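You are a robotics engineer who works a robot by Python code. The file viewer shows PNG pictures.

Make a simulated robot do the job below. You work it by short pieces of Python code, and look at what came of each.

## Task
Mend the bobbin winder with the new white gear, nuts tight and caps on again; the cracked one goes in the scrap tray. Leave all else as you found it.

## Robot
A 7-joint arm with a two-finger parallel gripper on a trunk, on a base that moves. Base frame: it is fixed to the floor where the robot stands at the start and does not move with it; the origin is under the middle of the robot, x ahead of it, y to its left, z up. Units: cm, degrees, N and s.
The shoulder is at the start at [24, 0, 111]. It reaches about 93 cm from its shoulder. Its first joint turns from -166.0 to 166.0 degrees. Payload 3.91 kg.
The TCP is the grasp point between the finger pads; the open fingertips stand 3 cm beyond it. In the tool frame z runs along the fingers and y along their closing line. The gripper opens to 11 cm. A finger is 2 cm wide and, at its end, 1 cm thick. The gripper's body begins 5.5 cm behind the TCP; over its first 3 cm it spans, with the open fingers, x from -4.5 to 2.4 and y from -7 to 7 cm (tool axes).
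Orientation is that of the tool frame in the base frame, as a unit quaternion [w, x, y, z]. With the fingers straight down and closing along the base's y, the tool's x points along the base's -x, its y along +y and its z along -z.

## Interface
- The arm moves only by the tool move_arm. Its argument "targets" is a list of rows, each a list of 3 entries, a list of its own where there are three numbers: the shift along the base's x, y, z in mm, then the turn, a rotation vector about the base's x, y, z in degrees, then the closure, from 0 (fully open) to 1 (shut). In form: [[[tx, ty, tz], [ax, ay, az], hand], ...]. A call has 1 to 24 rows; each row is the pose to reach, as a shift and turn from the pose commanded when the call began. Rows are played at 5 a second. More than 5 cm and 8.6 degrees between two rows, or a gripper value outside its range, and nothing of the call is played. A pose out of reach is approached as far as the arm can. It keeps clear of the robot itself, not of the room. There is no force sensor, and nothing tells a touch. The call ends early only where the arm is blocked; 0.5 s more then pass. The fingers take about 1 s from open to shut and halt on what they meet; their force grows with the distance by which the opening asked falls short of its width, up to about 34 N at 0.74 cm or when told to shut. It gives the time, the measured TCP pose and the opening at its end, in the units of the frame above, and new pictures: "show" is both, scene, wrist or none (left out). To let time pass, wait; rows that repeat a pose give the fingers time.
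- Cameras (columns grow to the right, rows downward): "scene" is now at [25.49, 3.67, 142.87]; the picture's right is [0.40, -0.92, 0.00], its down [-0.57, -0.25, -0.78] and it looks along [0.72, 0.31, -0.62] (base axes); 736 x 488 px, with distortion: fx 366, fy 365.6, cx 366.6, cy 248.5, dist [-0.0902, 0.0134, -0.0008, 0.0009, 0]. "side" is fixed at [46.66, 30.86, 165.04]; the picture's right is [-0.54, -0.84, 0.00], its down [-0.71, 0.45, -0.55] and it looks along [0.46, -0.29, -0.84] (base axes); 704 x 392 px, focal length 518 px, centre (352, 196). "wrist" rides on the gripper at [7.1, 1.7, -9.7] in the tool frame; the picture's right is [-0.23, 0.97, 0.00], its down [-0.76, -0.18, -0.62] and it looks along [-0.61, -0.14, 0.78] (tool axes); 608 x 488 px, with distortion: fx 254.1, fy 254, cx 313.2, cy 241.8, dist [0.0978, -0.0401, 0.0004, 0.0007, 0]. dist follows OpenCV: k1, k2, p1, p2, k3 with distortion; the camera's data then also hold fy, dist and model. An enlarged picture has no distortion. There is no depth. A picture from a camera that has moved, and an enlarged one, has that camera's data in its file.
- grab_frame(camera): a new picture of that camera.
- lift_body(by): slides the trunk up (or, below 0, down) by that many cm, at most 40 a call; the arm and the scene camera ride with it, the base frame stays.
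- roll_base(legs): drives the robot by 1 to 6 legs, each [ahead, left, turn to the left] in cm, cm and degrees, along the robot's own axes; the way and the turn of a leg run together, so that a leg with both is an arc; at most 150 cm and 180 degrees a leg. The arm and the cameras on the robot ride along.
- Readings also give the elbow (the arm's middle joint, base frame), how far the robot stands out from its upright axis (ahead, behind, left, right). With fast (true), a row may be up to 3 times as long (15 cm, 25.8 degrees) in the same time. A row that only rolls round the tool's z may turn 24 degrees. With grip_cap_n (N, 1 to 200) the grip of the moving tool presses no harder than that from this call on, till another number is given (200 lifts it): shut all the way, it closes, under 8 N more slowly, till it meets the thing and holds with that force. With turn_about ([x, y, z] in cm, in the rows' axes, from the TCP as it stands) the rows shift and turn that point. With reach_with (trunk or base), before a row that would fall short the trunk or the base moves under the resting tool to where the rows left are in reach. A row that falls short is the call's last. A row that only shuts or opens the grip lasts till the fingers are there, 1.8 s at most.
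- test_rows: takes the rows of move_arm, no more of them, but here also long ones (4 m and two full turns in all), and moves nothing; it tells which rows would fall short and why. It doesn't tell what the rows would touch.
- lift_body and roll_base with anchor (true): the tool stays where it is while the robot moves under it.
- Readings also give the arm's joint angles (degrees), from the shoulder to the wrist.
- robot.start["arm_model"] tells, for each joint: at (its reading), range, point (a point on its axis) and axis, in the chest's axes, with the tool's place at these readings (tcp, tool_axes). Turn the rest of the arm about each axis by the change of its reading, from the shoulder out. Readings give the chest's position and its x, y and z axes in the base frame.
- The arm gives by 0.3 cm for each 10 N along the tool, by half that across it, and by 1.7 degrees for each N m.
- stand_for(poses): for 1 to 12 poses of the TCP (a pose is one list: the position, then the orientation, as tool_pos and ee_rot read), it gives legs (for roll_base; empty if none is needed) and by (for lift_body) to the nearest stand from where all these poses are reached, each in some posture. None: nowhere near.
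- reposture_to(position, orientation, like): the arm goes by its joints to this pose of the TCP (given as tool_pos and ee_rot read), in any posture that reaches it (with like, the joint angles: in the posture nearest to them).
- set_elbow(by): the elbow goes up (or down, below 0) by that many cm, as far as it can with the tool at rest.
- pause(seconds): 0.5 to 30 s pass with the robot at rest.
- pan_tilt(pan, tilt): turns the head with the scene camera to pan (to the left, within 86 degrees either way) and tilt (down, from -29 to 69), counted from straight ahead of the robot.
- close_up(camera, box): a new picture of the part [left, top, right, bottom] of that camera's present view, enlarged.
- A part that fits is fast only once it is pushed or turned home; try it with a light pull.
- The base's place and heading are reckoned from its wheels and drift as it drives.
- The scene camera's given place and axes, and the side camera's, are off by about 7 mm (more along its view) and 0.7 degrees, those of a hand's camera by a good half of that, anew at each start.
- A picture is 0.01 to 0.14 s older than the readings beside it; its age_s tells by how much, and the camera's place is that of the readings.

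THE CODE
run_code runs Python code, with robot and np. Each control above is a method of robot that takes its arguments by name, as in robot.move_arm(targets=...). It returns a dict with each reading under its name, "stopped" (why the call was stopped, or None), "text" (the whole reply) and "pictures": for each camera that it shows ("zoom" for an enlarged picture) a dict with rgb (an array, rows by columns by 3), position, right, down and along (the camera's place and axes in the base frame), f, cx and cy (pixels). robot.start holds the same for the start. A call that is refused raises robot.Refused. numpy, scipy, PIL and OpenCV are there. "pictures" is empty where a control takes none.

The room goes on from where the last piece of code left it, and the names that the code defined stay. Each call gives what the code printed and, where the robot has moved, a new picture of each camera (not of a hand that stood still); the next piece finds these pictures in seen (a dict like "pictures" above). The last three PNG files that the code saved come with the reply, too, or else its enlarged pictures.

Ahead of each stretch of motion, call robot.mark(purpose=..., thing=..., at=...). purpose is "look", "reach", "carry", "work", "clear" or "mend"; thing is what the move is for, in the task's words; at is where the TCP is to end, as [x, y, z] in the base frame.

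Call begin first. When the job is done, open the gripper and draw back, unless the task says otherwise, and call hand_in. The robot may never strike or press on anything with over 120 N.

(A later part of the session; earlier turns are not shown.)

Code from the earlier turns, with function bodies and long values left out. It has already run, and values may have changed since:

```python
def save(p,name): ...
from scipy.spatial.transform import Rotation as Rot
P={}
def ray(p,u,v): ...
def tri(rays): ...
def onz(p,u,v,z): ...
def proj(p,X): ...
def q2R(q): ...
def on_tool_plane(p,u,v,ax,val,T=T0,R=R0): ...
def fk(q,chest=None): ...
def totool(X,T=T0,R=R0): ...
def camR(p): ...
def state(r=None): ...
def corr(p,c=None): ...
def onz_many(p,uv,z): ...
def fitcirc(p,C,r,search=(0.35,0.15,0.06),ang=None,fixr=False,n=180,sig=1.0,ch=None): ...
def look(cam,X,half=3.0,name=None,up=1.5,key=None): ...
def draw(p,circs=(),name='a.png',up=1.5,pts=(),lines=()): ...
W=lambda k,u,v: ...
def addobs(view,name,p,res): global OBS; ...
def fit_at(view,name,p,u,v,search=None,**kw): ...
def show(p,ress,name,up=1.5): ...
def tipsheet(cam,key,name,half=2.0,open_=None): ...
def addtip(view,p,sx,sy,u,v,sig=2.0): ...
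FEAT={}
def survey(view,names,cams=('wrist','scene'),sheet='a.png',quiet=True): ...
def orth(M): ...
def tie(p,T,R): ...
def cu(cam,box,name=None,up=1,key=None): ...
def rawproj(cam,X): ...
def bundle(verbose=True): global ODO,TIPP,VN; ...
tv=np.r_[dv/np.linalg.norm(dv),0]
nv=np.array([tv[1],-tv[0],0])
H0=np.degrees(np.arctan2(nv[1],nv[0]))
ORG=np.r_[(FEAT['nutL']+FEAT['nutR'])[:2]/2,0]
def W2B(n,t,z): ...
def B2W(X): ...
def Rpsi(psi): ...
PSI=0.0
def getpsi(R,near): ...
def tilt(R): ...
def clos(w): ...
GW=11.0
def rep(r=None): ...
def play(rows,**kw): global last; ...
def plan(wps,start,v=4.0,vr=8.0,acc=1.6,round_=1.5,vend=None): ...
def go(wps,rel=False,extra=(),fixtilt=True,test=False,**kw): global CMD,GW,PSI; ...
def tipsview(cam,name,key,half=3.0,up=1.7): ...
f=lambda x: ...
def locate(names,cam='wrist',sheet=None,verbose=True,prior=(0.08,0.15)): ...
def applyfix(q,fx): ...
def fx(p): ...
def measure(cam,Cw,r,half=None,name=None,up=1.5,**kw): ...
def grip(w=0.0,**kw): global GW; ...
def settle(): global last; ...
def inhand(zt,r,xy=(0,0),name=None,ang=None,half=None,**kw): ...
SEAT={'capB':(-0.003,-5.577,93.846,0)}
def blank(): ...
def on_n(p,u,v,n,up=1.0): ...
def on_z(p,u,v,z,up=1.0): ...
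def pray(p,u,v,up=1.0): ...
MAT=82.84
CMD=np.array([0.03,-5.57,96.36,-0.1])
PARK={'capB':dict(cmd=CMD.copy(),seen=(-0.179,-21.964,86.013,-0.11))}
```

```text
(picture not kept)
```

```python
locate(['nutL','nutR','nutT','mid','spool','bob','crank','d1'],prior=(0.12,0.15),sheet='a.png'); locate(['nutL','nutR','nutT','mid','d1','d2','d3'],'scene')
a=measure('scene',(-0.19,-21.96,MAT+1.26),0.8,search=(0.15,0.05),fixr=True,name='b.png',up=1)
```

```text
locate wrist ['nutR', 'mid', 'spool'] d(n,t,z) [ 0.015 -0.186 -0.074] rot [-0.01  -0.008 -0.042] rms 0.27
   tool seen at [-0.113 -5.512 95.596] tips [-0.099 -5.523 92.596] psi 90.10 tilt [ 0.26 -0.22]
locate scene ['nutL', 'nutR', 'nutT', 'mid', 'd1', 'd2', 'd3'] d(n,t,z) [-0.011 -0.002  0.015] rot [ 0.002  0.002 -0.033] rms 0.31
scene circle [ -0.175 -21.962  84.1  ] r 0.770 frac 0.78 rms 0.011
at 19 s; pictures: b.png
```

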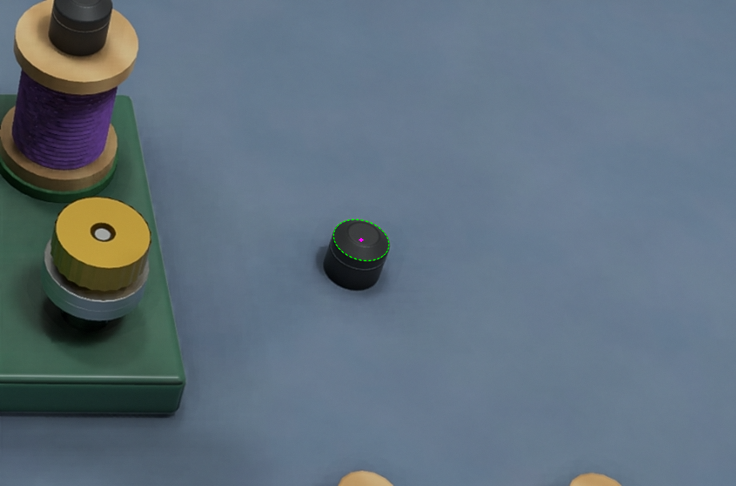

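```python
FEAT['capB_p']=np.r_[W2B(-0.18,-21.962,MAT+1.26),0.785]
a=measure('wrist',B2W(FEAT['bob']),1.594,name='a.png',up=1.2)
b=measure('wrist',B2W(FEAT['nutT']),1.226,name='b.png',up=1)
c=measure('wrist',B2W(FEAT['bob']),0.6,search=(0.06,0.04))
```

```text
wrist circle [-0.031 -5.602 90.491] r 1.591 frac 0.86 rms 0.007 in tool [ 0.071 -0.059  5.106]
wrist circle [ -3.05  -13.702  87.786] r 1.287 frac 0.67 rms 0.010 in tool [8.155 2.986 7.828]
wrist circle [-0.024 -5.561 90.491] r 0.600 frac 0.91 rms 0.005 in tool [ 0.03  -0.065  5.106]
at 19 s; pictures: a.png, b.png
```

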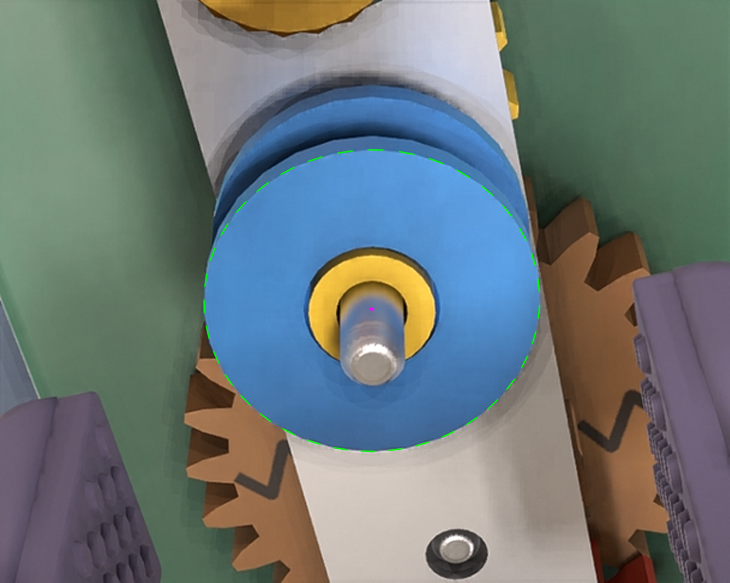

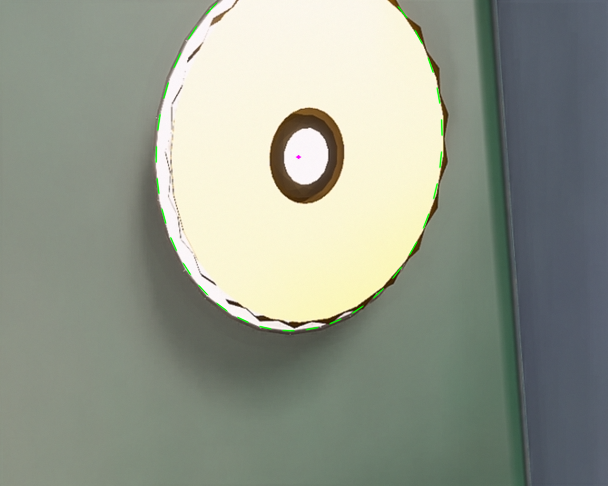

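```python
CMD=np.array([-0.105,-5.52,95.596,90.1])
go([(-0.03,-5.585,92.03,90,4.0)],rel=True,v=1.6)
grip(0)
locate(['nutR','mid','spool'],prior=(0.12,0.15))
a=inhand(92.03-90.49,1.594,ang=[(-50,50),(130,230)],name='a.png')
```

```text
4 rows; t=20.7 W [ 0.001 -5.489 92.09 ] psi 89.63 tilt [ 0.23 -0.12] w 3.98 j [-56.7, 108.8, 81.6, 116.9, 69.6, 88.4, 29.8] trunk -51.5 
t=21.5 W [ 0.001 -5.489 92.09 ] psi 89.63 tilt [ 0.23 -0.12] w 3.14 j [-56.7, 108.8, 81.6, 116.9, 69.6, 88.4, 29.8] trunk -51.5 
locate wrist ['nutR', 'mid', 'spool'] d(n,t,z) [ 0.031 -0.106 -0.117] rot [-0.031 -0.008  0.021] rms 0.32
   tool seen at [ 0.033 -5.595 91.973] tips [ 0.045 -5.606 88.973] psi 89.61 tilt [ 0.23 -0.2 ]
in hand [0.068 0.009 1.54 ] r 1.675 frac 0.90 rms 0.011
at 22 s; pictures: scene, wrist, side, a.png
```

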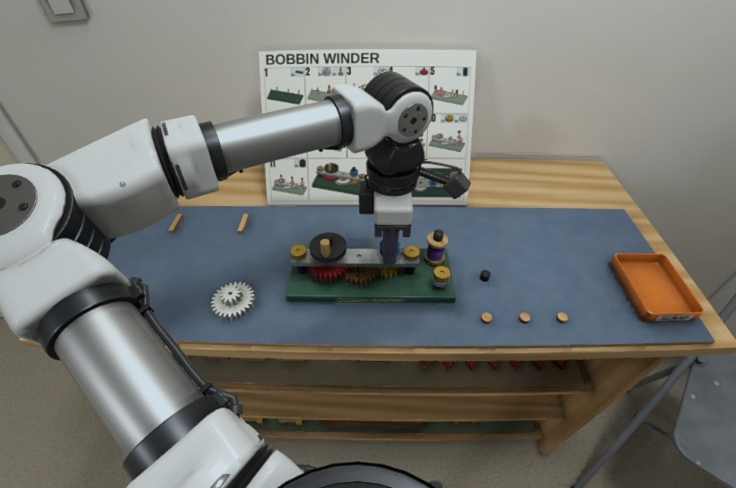

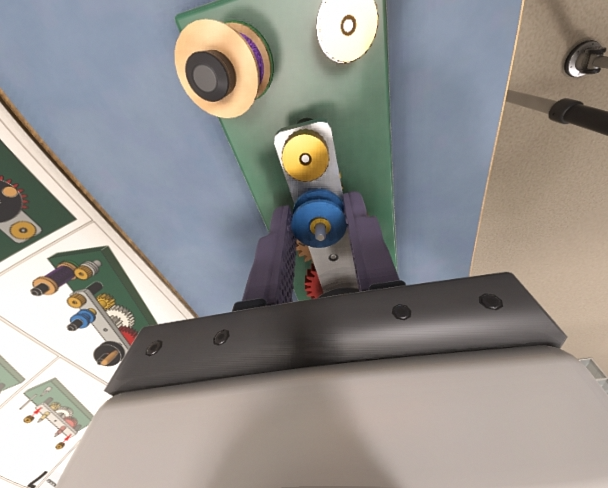

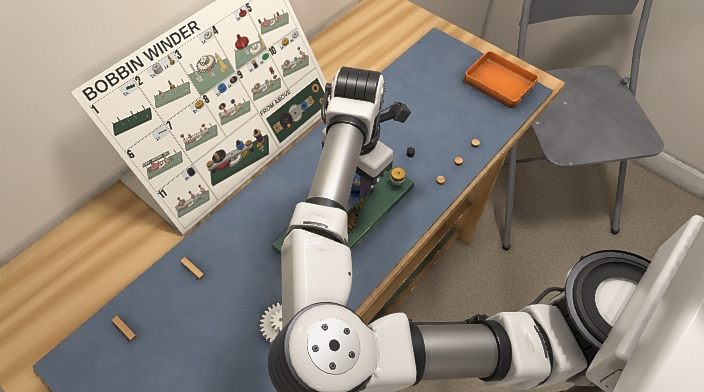

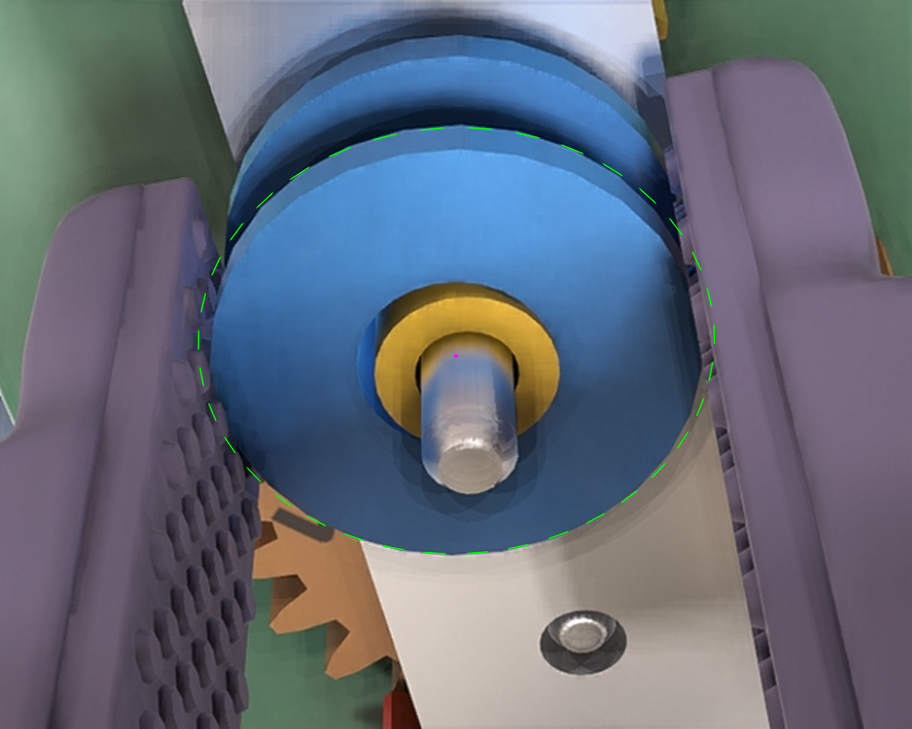

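```python
a=inhand(1.482,0.6,search=(0.06,0.04))
SEAT['bob']=(-0.03,-5.585,91.973,90)
CMD=np.array([0.02,-5.595,91.98,89.8])
robot.mark(purpose='carry',thing='blue bobbin',at=list(W2B(4,-26,85.92)))
go([(-0.03,-5.585,92.4,90,0,0.8),(-0.03,-5.585,95.2,90,0,1.3),(-0.03,-5.585,96.6,90,0),(3.2,-22,96.2,90,0),(4,-26,90,90,0),(4,-26,86.7,90,0),(4,-26,85.92,90,0,0.5)],rel=True,v=3.6,round_=2.5)
blank()
```

```text
in hand [-0.049  0.055  1.482] r 0.601 frac 0.93 rms 0.008
17 rows; t=25.3 W [  4.09  -26.012  85.94 ] psi 90.14 tilt [ 0.3  -0.21] w 3.14 j [-22.4, 104.4, 93.0, 99.7, 76.5, 84.4, 14.2] trunk -51.5
at 25 s; pictures: scene, wrist, side, z.png
```

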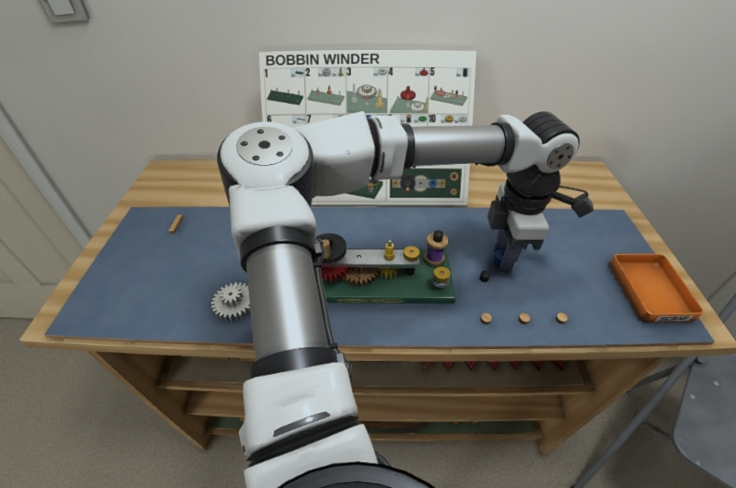

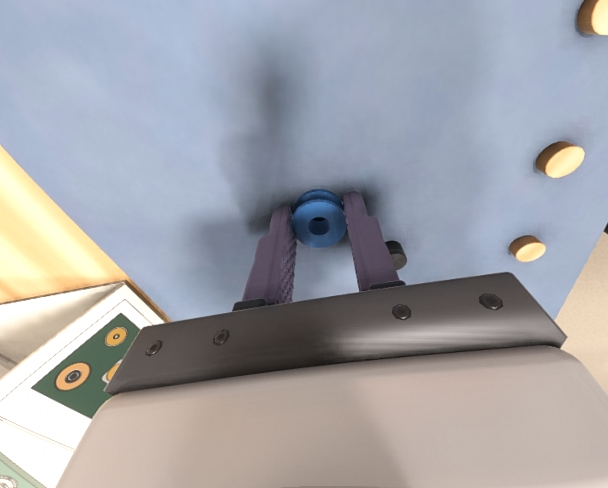

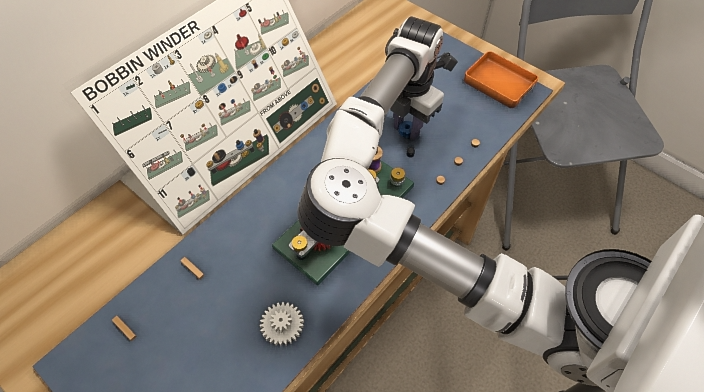

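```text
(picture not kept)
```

```python
locate(['nutL','nutR','nutT','mid','d1','d2','d3'],'scene')
locate(['d1','d2','d3'],prior=(0.12,0.15))
a=inhand(1.482,0.6,search=(0.06,0.04),name='a.png',half=2.5)
look('scene',W2B(0,-5.58,89.5),2,'b.png',1.5,key='s')
```

```text
locate scene ['nutR', 'nutT', 'mid', 'd1', 'd2', 'd3'] d(n,t,z) [-0.005  0.007  0.007] rot [-0.01   0.007 -0.036] rms 0.22
locate wrist ['d1', 'd2'] d(n,t,z) [-0.189 -0.061  0.034] rot [-0.077  0.    -0.035] rms 0.25
   tool seen at [  3.901 -26.073  85.974] tips [  3.916 -26.088  82.974] psi 90.03 tilt [ 0.28 -0.28]
in hand [ 0.028 -0.002  1.482] r 0.643 frac 0.99 rms 0.008
at 25 s; pictures: a.png, b.png
```

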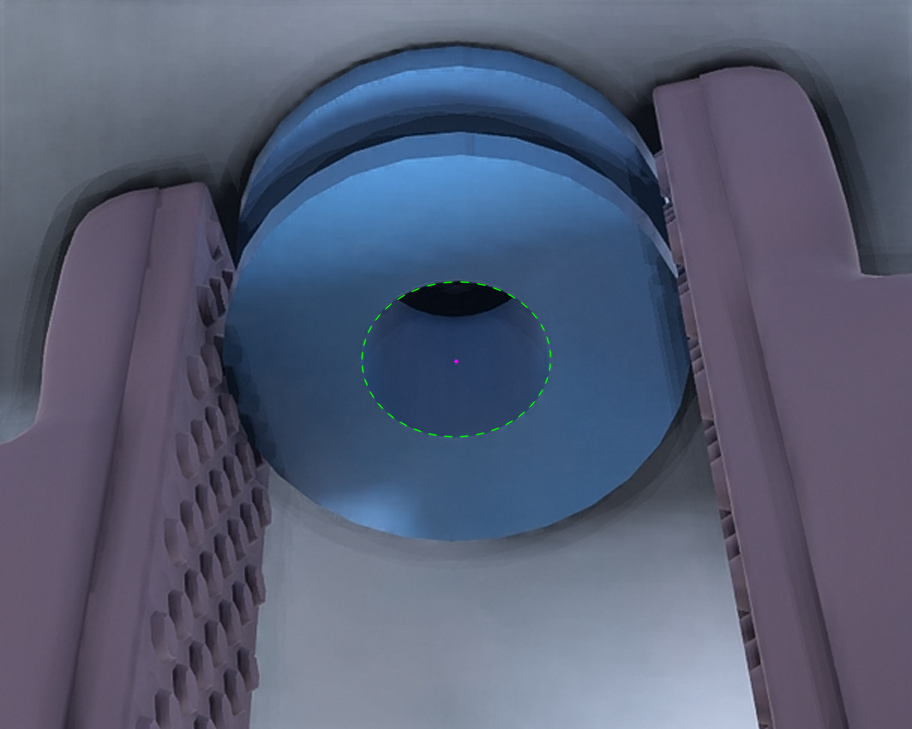

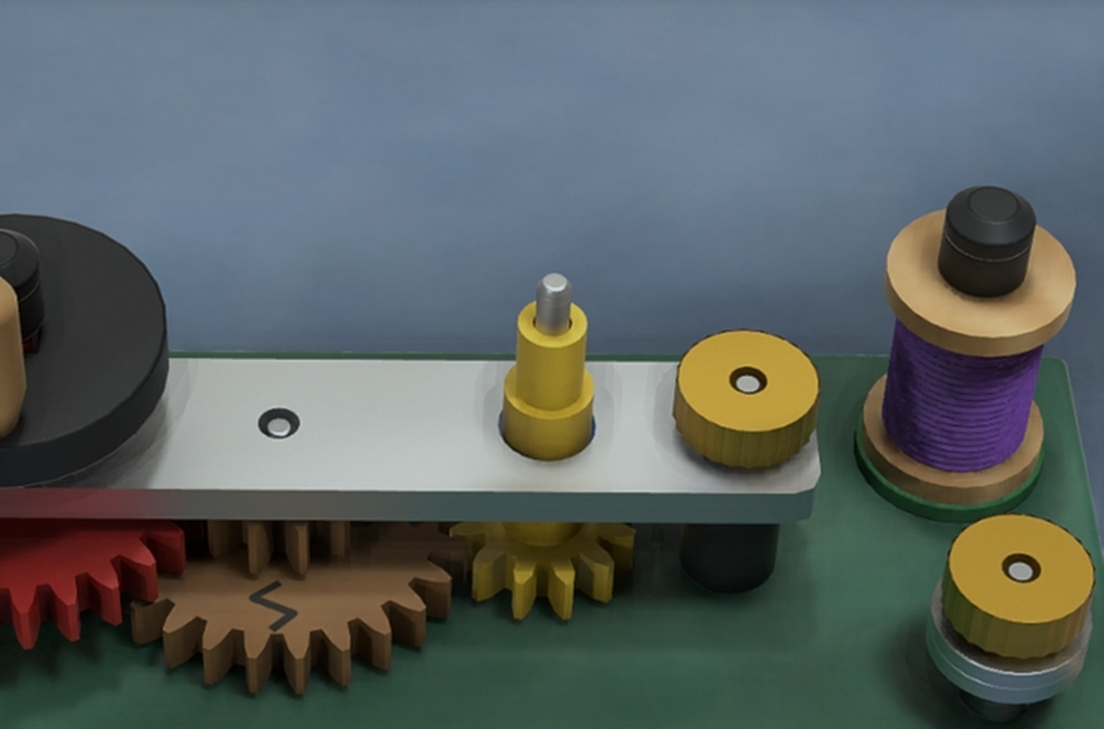

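```python
PARK['bob']=dict(cmd=CMD.copy(),seen=(3.90,-26.07,85.97,90))
robot.mark(purpose='clear',thing='blue bobbin',at=list(W2B(4,-26,88.5)))
grip(4.2)
robot.mark(purpose='reach',thing='cap on the crank',at=list(W2B(0,4.0,93.85)))
go([(4,-26,88.8,90,4.2),(3.5,-23,96.8,70,3.8),(0,0,97.2,6,2.8),(-0.02,4.0,96.5,0,2.8)],rel=True,v=4.0,vr=8.3,round_=2.5)
blank()
```

```text
t=26.1 W [  4.09  -26.012  85.95 ] psi 90.14 tilt [ 0.3  -0.21] w 4.19 j [-22.4, 104.4, 93.0, 99.7, 76.5, 84.5, 14.2] trunk -51.5 
18 rows; t=30.0 W [ 0.109  4.149 96.63 ] psi 0.26 tilt [-0.18 -0.44] w 2.8 j [-67.3, 104.1, 72.7, 112.8, 69.7, 99.6, 131.0] trunk -51.5
at 30 s; pictures: scene, wrist, side, z.png
```

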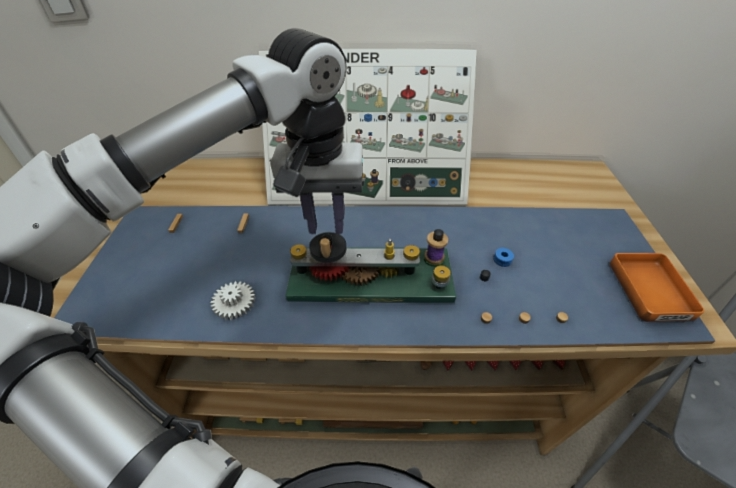

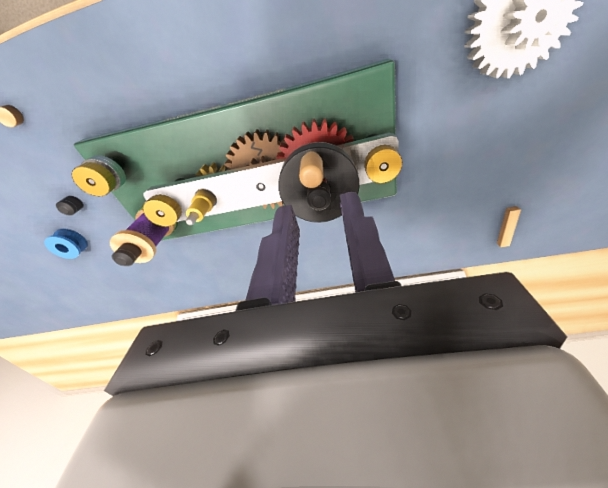

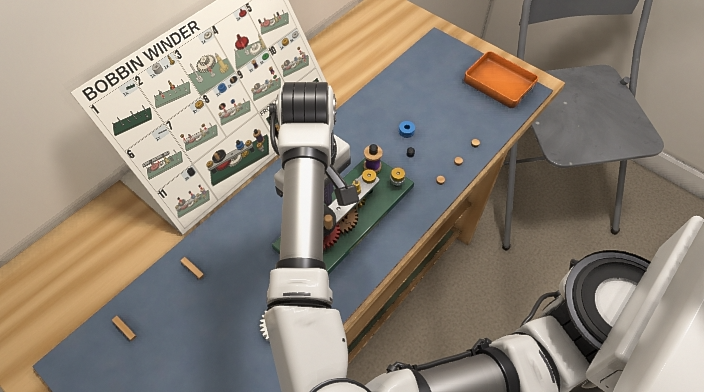

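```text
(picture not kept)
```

```python
locate(['nutL','nutR','nutT','mid','d1','d2','d3','spool'],'scene')
locate(['nutL','nutR','nutT','mid','spool'],prior=(0.12,0.15))
a=measure('wrist',(-.02,4.0,91.94),0.79,name='a.png',search=(0.1,0.05),fixr=True,half=3.2)
b=measure('wrist',B2W(FEAT['crank']),2.87)
c=measure('scene',(3.9,-26.07,MAT+1.6),1.594,name='b.png',up=1)
```

```text
locate scene ['nutL', 'nutR', 'nutT', 'mid', 'd1', 'd2', 'd3', 'spool'] d(n,t,z) [-0.016  0.005  0.016] rot [-0.002  0.001 -0.037] rms 0.22
locate wrist ['nutL', 'nutR', 'nutT', 'mid', 'spool'] d(n,t,z) [-0.081 -0.146 -0.125] rot [ 0.032 -0.003 -0.038] rms 0.17
   tool seen at [ 0.027  4.002 96.505] tips [ 0.021  3.982 93.505] psi 0.16 tilt [-0.13 -0.39]
wrist circle [ 0.016  4.026 91.94 ] r 0.781 frac 0.80 rms 0.010 in tool [0.002 0.055 4.565]
wrist circle [-0.002  3.993 90.354] r 2.856 frac 0.68 rms 0.010 in tool [0.016 0.033 6.151]
scene circle [  3.82  -26.047  84.44 ] r 1.590 frac 0.98 rms 0.008
at 30 s; pictures: a.png, b.png
```

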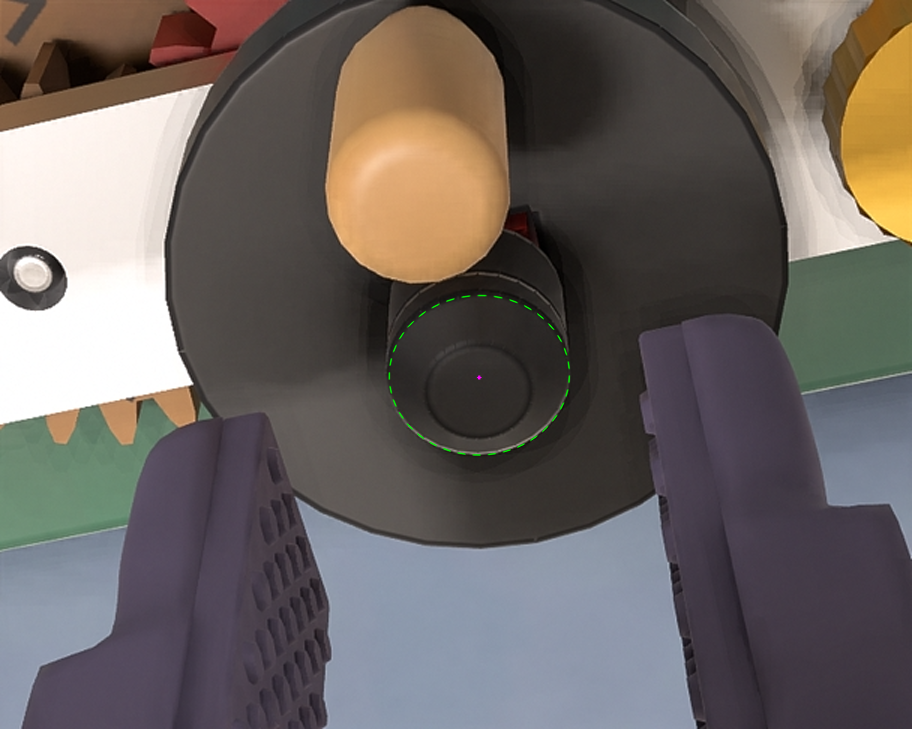

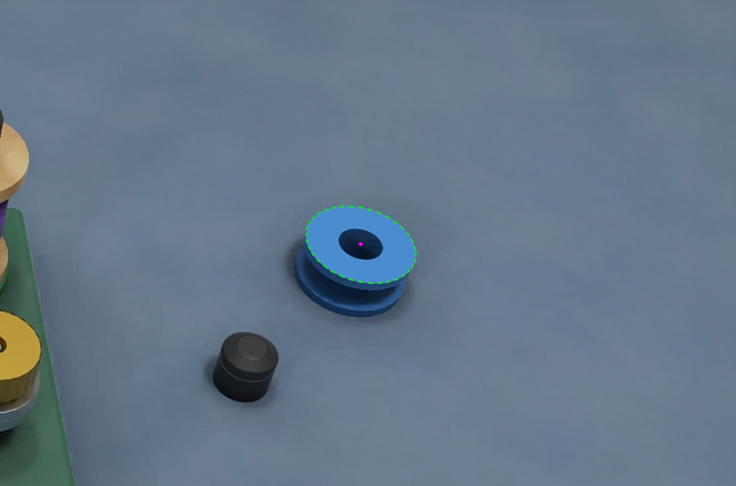

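```python
FEAT['bob_p']=np.r_[W2B(3.85,-26.06,MAT+1.6),1.592]
def go(wps,extra=(),dt=(0,0),test=False,rel=True,**kw):
    """move from the tracked command CMD; dt = seen tilt (n,t) to take out on the way"""
    global PSI,GW,CMD
    pk={k:kw.pop(k) for k in list(kw) if k in('v','vr','acc','round_','vend')}
    s=np.r_[CMD,GW]
    A=plan(wps,s,**pk) if len(wps) else np.zeros((0,5))
    if len(extra): A=np.vstack([A,np.array(extra,float)])
    dR=np.radians(-dt[1]*nv+dt[0]*tv); rows=[]
    for i,a in enumerate(A):
        rv=(Rot.from_rotvec(dR*min(1,(i+1)/min(len(A),3)))*Rot.from_euler('z',a[3]-s[3],degrees=True)).as_rotvec()
        rows.append([list((W2B(*a[:3])-W2B(*s[:3]))*10),list(np.degrees(rv)),clos(a[4])])
    if test: print(len(rows)); print(A); print(robot.test_rows(targets=rows[:24])['text']); return A
    play(rows,**kw); PSI=A[-1][3]; GW=A[-1][4]; CMD=A[-1][:4].copy(); print(len(rows),'rows',end='; '); rep()
CMD=np.array([0.027,4.002,96.505,0.16])
go([(-0.04,4.02,93.83,0,2.4)],v=1.5,dt=(-0.05,-0.3))
grip(0)
locate(['nutL','nutR','nutT','mid','spool'],prior=(0.12,0.15))
inhand(1.88,0.8,ang=[(-50,50)],search=(0.1,0.05),fixr=True,name='a.png')
```

```text
3 rows; t=31.1 W [-0.076  4.089 94.04 ] psi -0.32 tilt [-0.08  0.24] w 2.4 j [-67.5, 102.4, 75.3, 114.8, 72.4, 98.0, 130.9] trunk -51.5 
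t=31.8 W [-0.086  4.092 94.04 ] psi -0.32 tilt [-0.08  0.24] w 1.51 j [-67.5, 102.4, 75.3, 114.8, 72.4, 98.0, 130.9] trunk -51.5 
locate wrist ['nutL', 'nutR', 'nutT', 'mid', 'spool'] d(n,t,z) [ 0.028 -0.084 -0.122] rot [-0.022  0.029  0.02 ] rms 0.22
   tool seen at [-0.058  4.008 93.918] tips [-0.065  4.019 90.918] psi -0.32 tilt [-0.14  0.22]
in hand [0.012 0.012 1.88 ] r 0.795 frac 1.00 rms 0.002
at 32 s; pictures: scene, wrist, side, a.png
```

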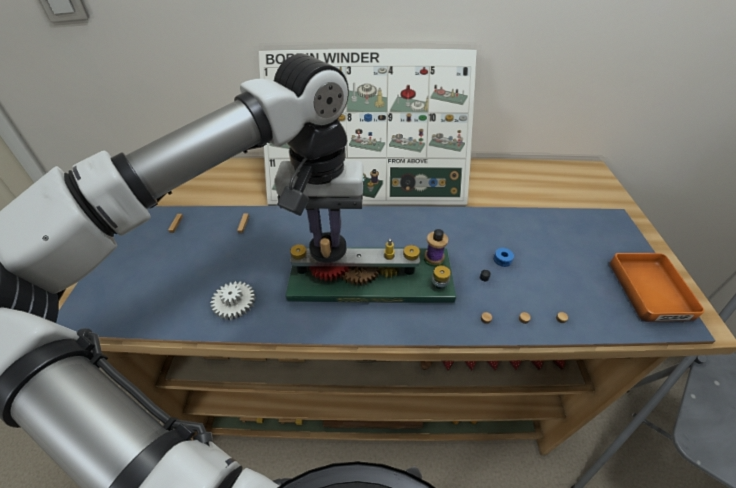

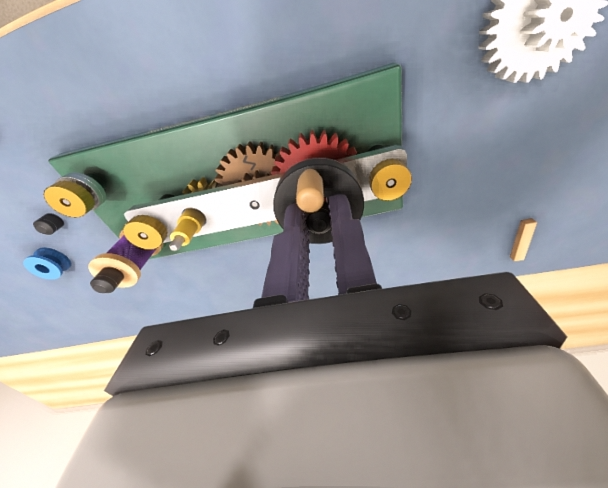

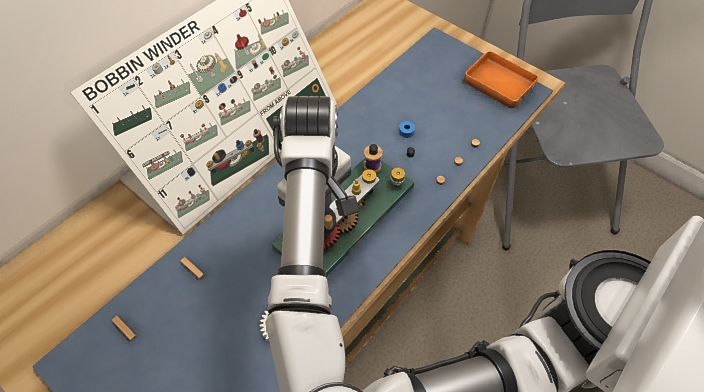

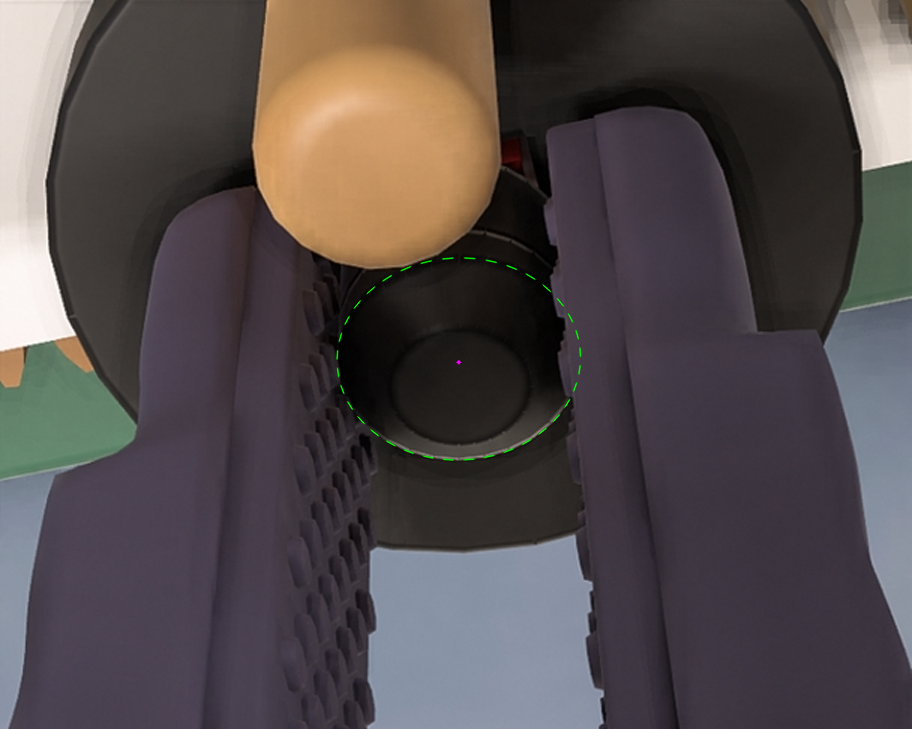

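```python
SEAT['capC']=(-0.058,4.008,93.918,0)
CMD=np.array([-0.05,4.01,93.88,-0.1])
robot.mark(purpose='work',thing='cap on the crank',at=list(W2B(0,4.0,96.3)))
go([(-0.06,4.01,96.3,0,0)],v=0.5,dt=(-0.08,0.2))
blank()
```

```text
6 rows; t=33.4 W [ 0.002  4.034 96.5  ] psi -0.44 tilt [-0.19  0.26] w 1.51 j [-67.2, 104.1, 72.9, 113.0, 70.1, 99.9, 131.3] trunk -51.5
at 33 s; pictures: scene, wrist, side, z.png
```

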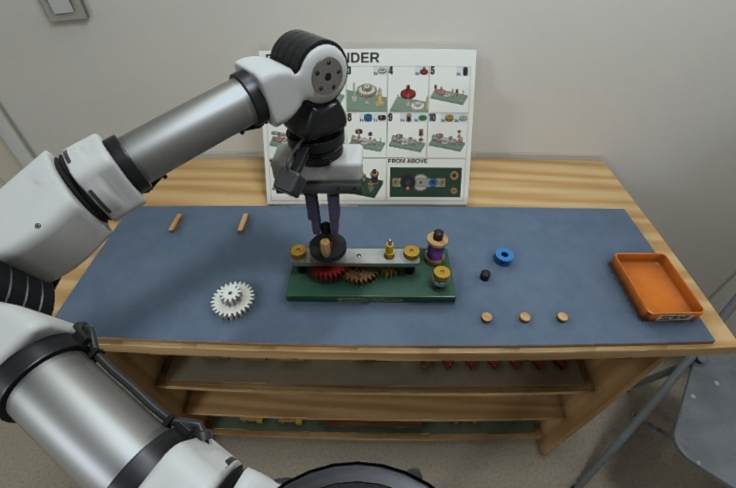

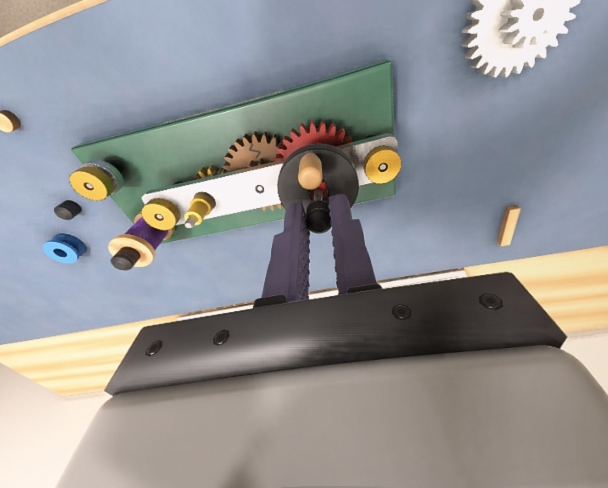

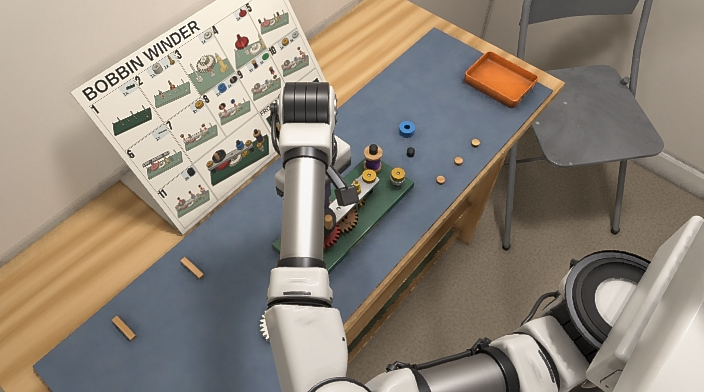

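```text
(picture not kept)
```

```python
locate(['nutL','nutR','nutT','mid','spool'],prior=(0.12,0.15)); locate(['nutL','nutR','nutT','mid','d1','d2','d3','spool'],'scene')
inhand(1.96,0.8,ang=[(-50,50)],search=(0.1,0.05),fixr=True)
look('wrist',W2B(0,4,90.5),2,'a.png',1.5,key='crw'); look('scene',W2B(0,4,90.5),2,'b.png',1.5,key='crs'); P['crw']=fx(P['crw']); P['crs']=fx(P['crs'])
```

```text
locate wrist ['nutL', 'nutR', 'nutT', 'mid', 'spool'] d(n,t,z) [ 0.    -0.031 -0.13 ] rot [-0.013 -0.007  0.033] rms 0.18
   tool seen at [ 0.002  4.004 96.37 ] tips [-0.008  4.015 93.37 ] psi -0.37 tilt [-0.18  0.22]
locate scene ['nutL', 'nutR', 'nutT', 'mid', 'd1', 'd2', 'd3', 'spool'] d(n,t,z) [-0.016 -0.007  0.013] rot [ 0.007  0.    -0.033] rms 0.30
in hand [-0.044 -0.005  1.96 ] r 0.787 frac 1.00 rms 0.003
at 33 s; pictures: a.png, b.png
```

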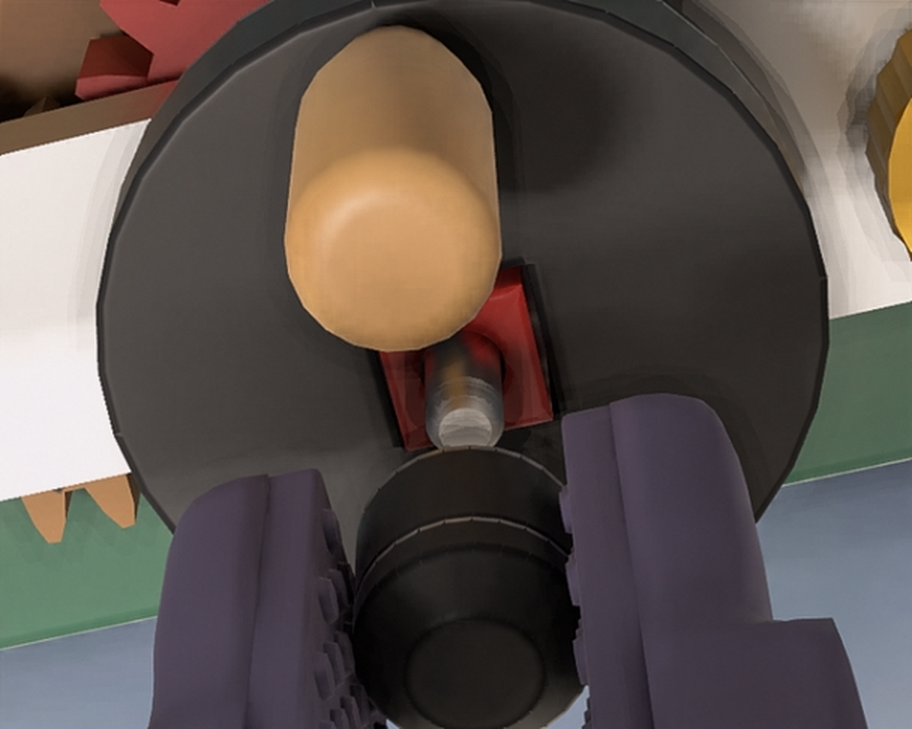

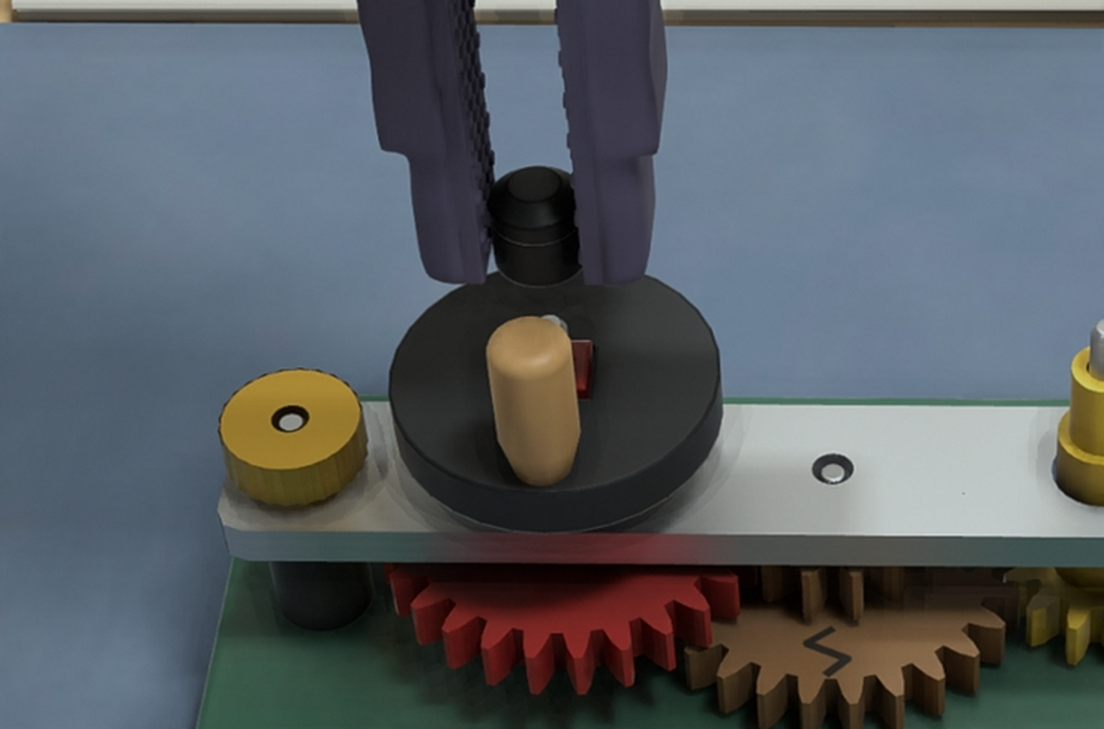

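```python
robot.mark(purpose='carry',thing='cap from the crank',at=list(W2B(6.5,16.5,86.05)))
go([(0.8,6.5,96.8,0,0),(6.5,16.5,94.5,0,0),(6.5,16.5,86.8,0,0),(6.5,16.5,MAT+3.21,0,0,0.5)],v=3.5,round_=3.0)
blank()
```

```text
13 rows; t=36.5 W [ 6.42  16.483 86.   ] psi -0.21 tilt [-0.08  0.24] w 1.51 j [-70.2, 95.0, 84.6, 98.5, 84.3, 94.7, 152.2] trunk -51.5
at 36 s; pictures: scene, wrist, side, z.png
```

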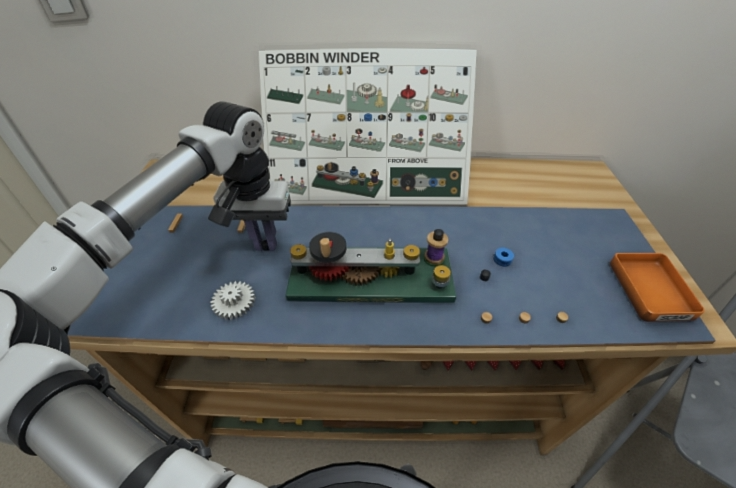

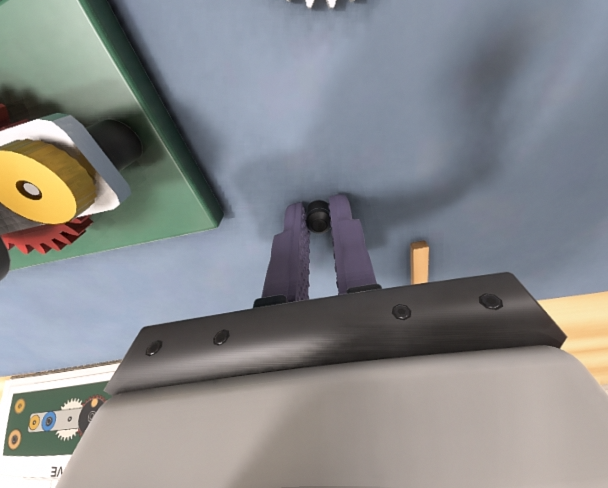

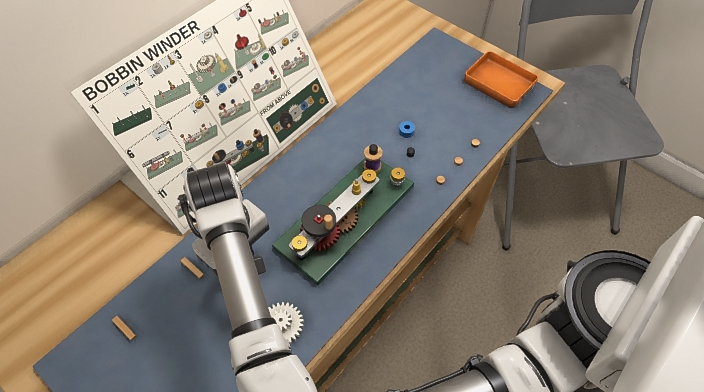

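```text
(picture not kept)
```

```python
locate(['nutL','nutR','nutT','mid','d1','d2','d3','spool'],'scene')
locate(['nutL','mid','nutR'],prior=(0.12,0.15))
inhand(1.96,0.8,ang=[(-50,50)],search=(0.1,0.05),fixr=True)
look('scene',W2B(6.5,16.5,83.5),2,'b.png',1.0,key='s')
look('scene',W2B(-5.5,20,84),4,'a.png',1.5,key='wg_s'); P['wg_s']=fx(P['wg_s'])
```

```text
locate scene ['nutL', 'nutR', 'nutT', 'mid', 'd1', 'd2', 'd3', 'spool'] d(n,t,z) [ 0.004  0.02  -0.01 ] rot [-0.017 -0.005 -0.051] rms 0.36
locate wrist ['nutL'] d(n,t,z) [ 0.107  0.01  -0.006] rot [-0.002  0.007  0.019] rms 0.06
   tool seen at [ 6.526 16.493 85.994] tips [ 6.518 16.505 82.994] psi -0.28 tilt [-0.16  0.23]
in hand [0.013 0.018 1.96 ] r 0.839 frac 1.00 rms 0.009
at 36 s; pictures: b.png, a.png
```

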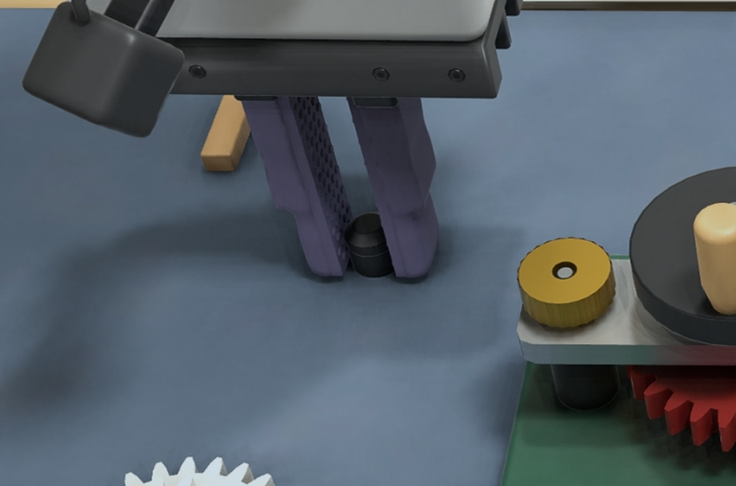

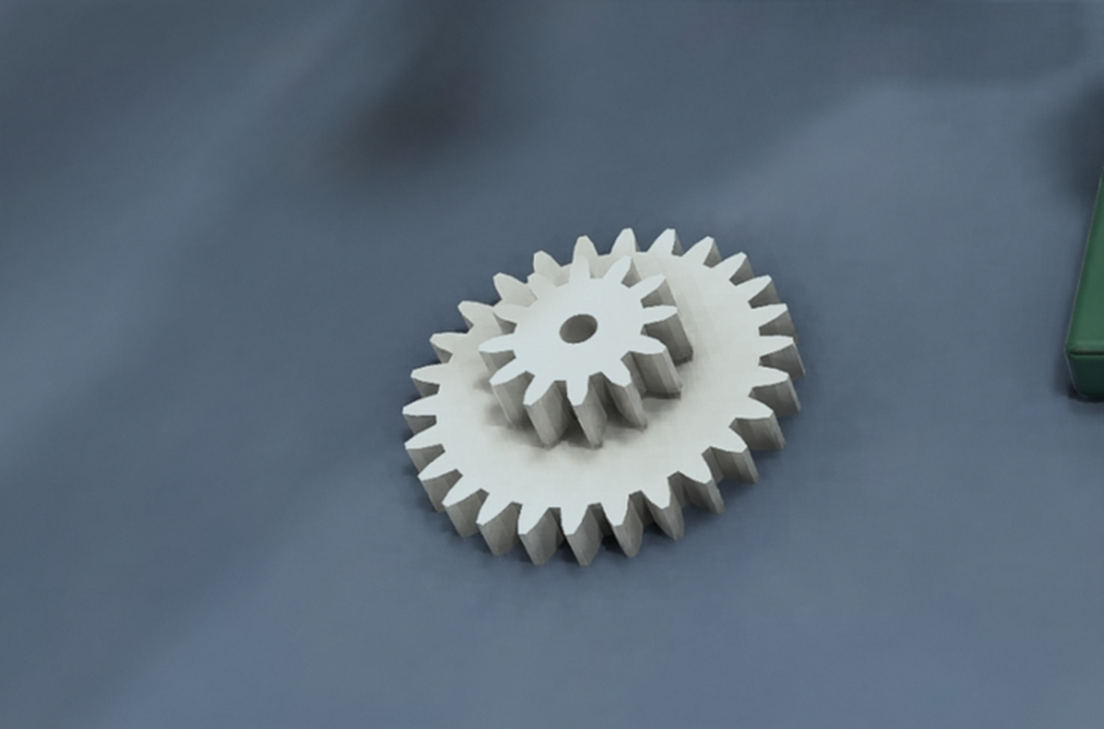

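```python
PARK['capC']=dict(cmd=CMD.copy(),seen=(6.53,16.49,85.99,0))
robot.mark(purpose='clear',thing='cap from the crank',at=list(W2B(6.5,16.5,88.5)))
grip(2.6)
robot.mark(purpose='reach',thing='crank',at=list(W2B(0,4.0,92.5)))
go([(6.5,16.5,88.5,0,2.6),(6,15.5,96.5,0,4.0),(-0.02,4.0,97.5,0,6.8),(-0.02,4.0,94.3,0,6.8)],v=3.6,round_=2.2)
blank()
```

```text
t=37.3 W [ 6.437 16.436 86.03 ] psi 0.15 tilt [-0.08  0.24] w 2.61 j [-70.2, 95.1, 84.6, 98.5, 84.2, 94.7, 151.7] trunk -51.5 
12 rows; t=40.0 W [-0.09   3.832 94.47 ] psi -0.10 tilt [-0.13 -0.1 ] w 6.8 j [-67.5, 102.9, 74.8, 114.7, 71.7, 98.0, 130.5] trunk -51.5
at 40 s; pictures: scene, wrist, side, z.png
```

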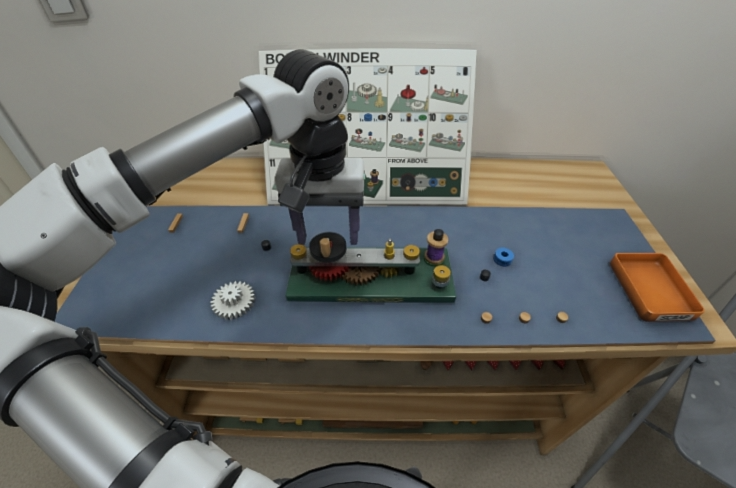

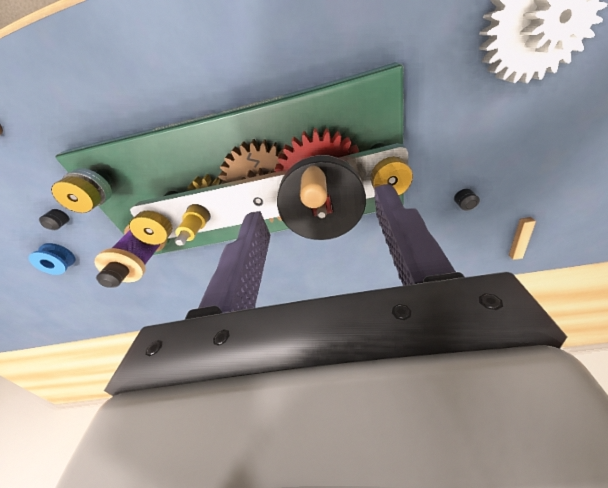

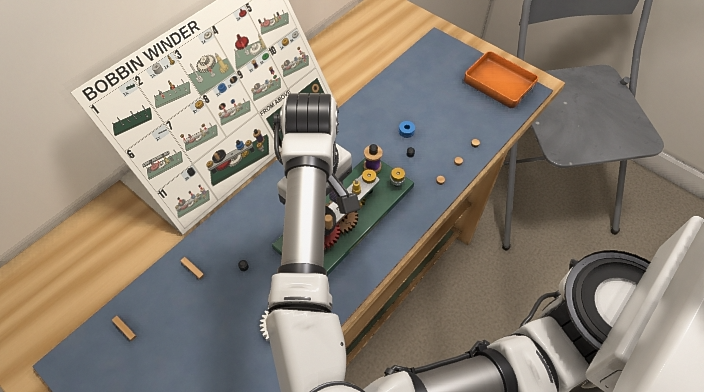

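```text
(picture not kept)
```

```python
locate(['nutL','nutR','nutT','mid','d1','d2','d3','spool'],'scene')
locate(['nutL','nutR','nutT','mid','spool'],prior=(0.12,0.15))
b=measure('wrist',B2W(FEAT['crank']),2.87,name='a.png',up=1.3)
c=measure('scene',(6.53,16.49,MAT+1.26),0.785,search=(0.15,0.05),fixr=True)
d=measure('scene',(0,4,89.35),2.87,ang=[(H0+110,H0+250)],search=(0.15,0.05),fixr=True,name='b.png',up=1.3)
```

```text
locate scene ['nutL', 'nutR', 'nutT', 'mid', 'd1', 'd2', 'd3', 'spool'] d(n,t,z) [-0.012 -0.007  0.02 ] rot [ 0.005  0.016 -0.032] rms 0.24
locate wrist ['nutL', 'nutR', 'nutT', 'mid', 'spool'] d(n,t,z) [ 0.008  0.024 -0.129] rot [-0.007  0.017  0.04 ] rms 0.21
   tool seen at [-0.082  3.856 94.341] tips [-0.091  3.853 91.341] psi -0.06 tilt [-0.17 -0.06]
wrist circle [-0.04   4.019 90.354] r 2.889 frac 0.78 rms 0.007 in tool [-0.054  0.167  3.987]
scene circle [ 6.494 16.456 84.1  ] r 0.766 frac 0.76 rms 0.012
scene circle [ 0.048  4.016 89.35 ] r 2.903 frac 0.96 rms 0.008
at 40 s; pictures: a.png, b.png
```

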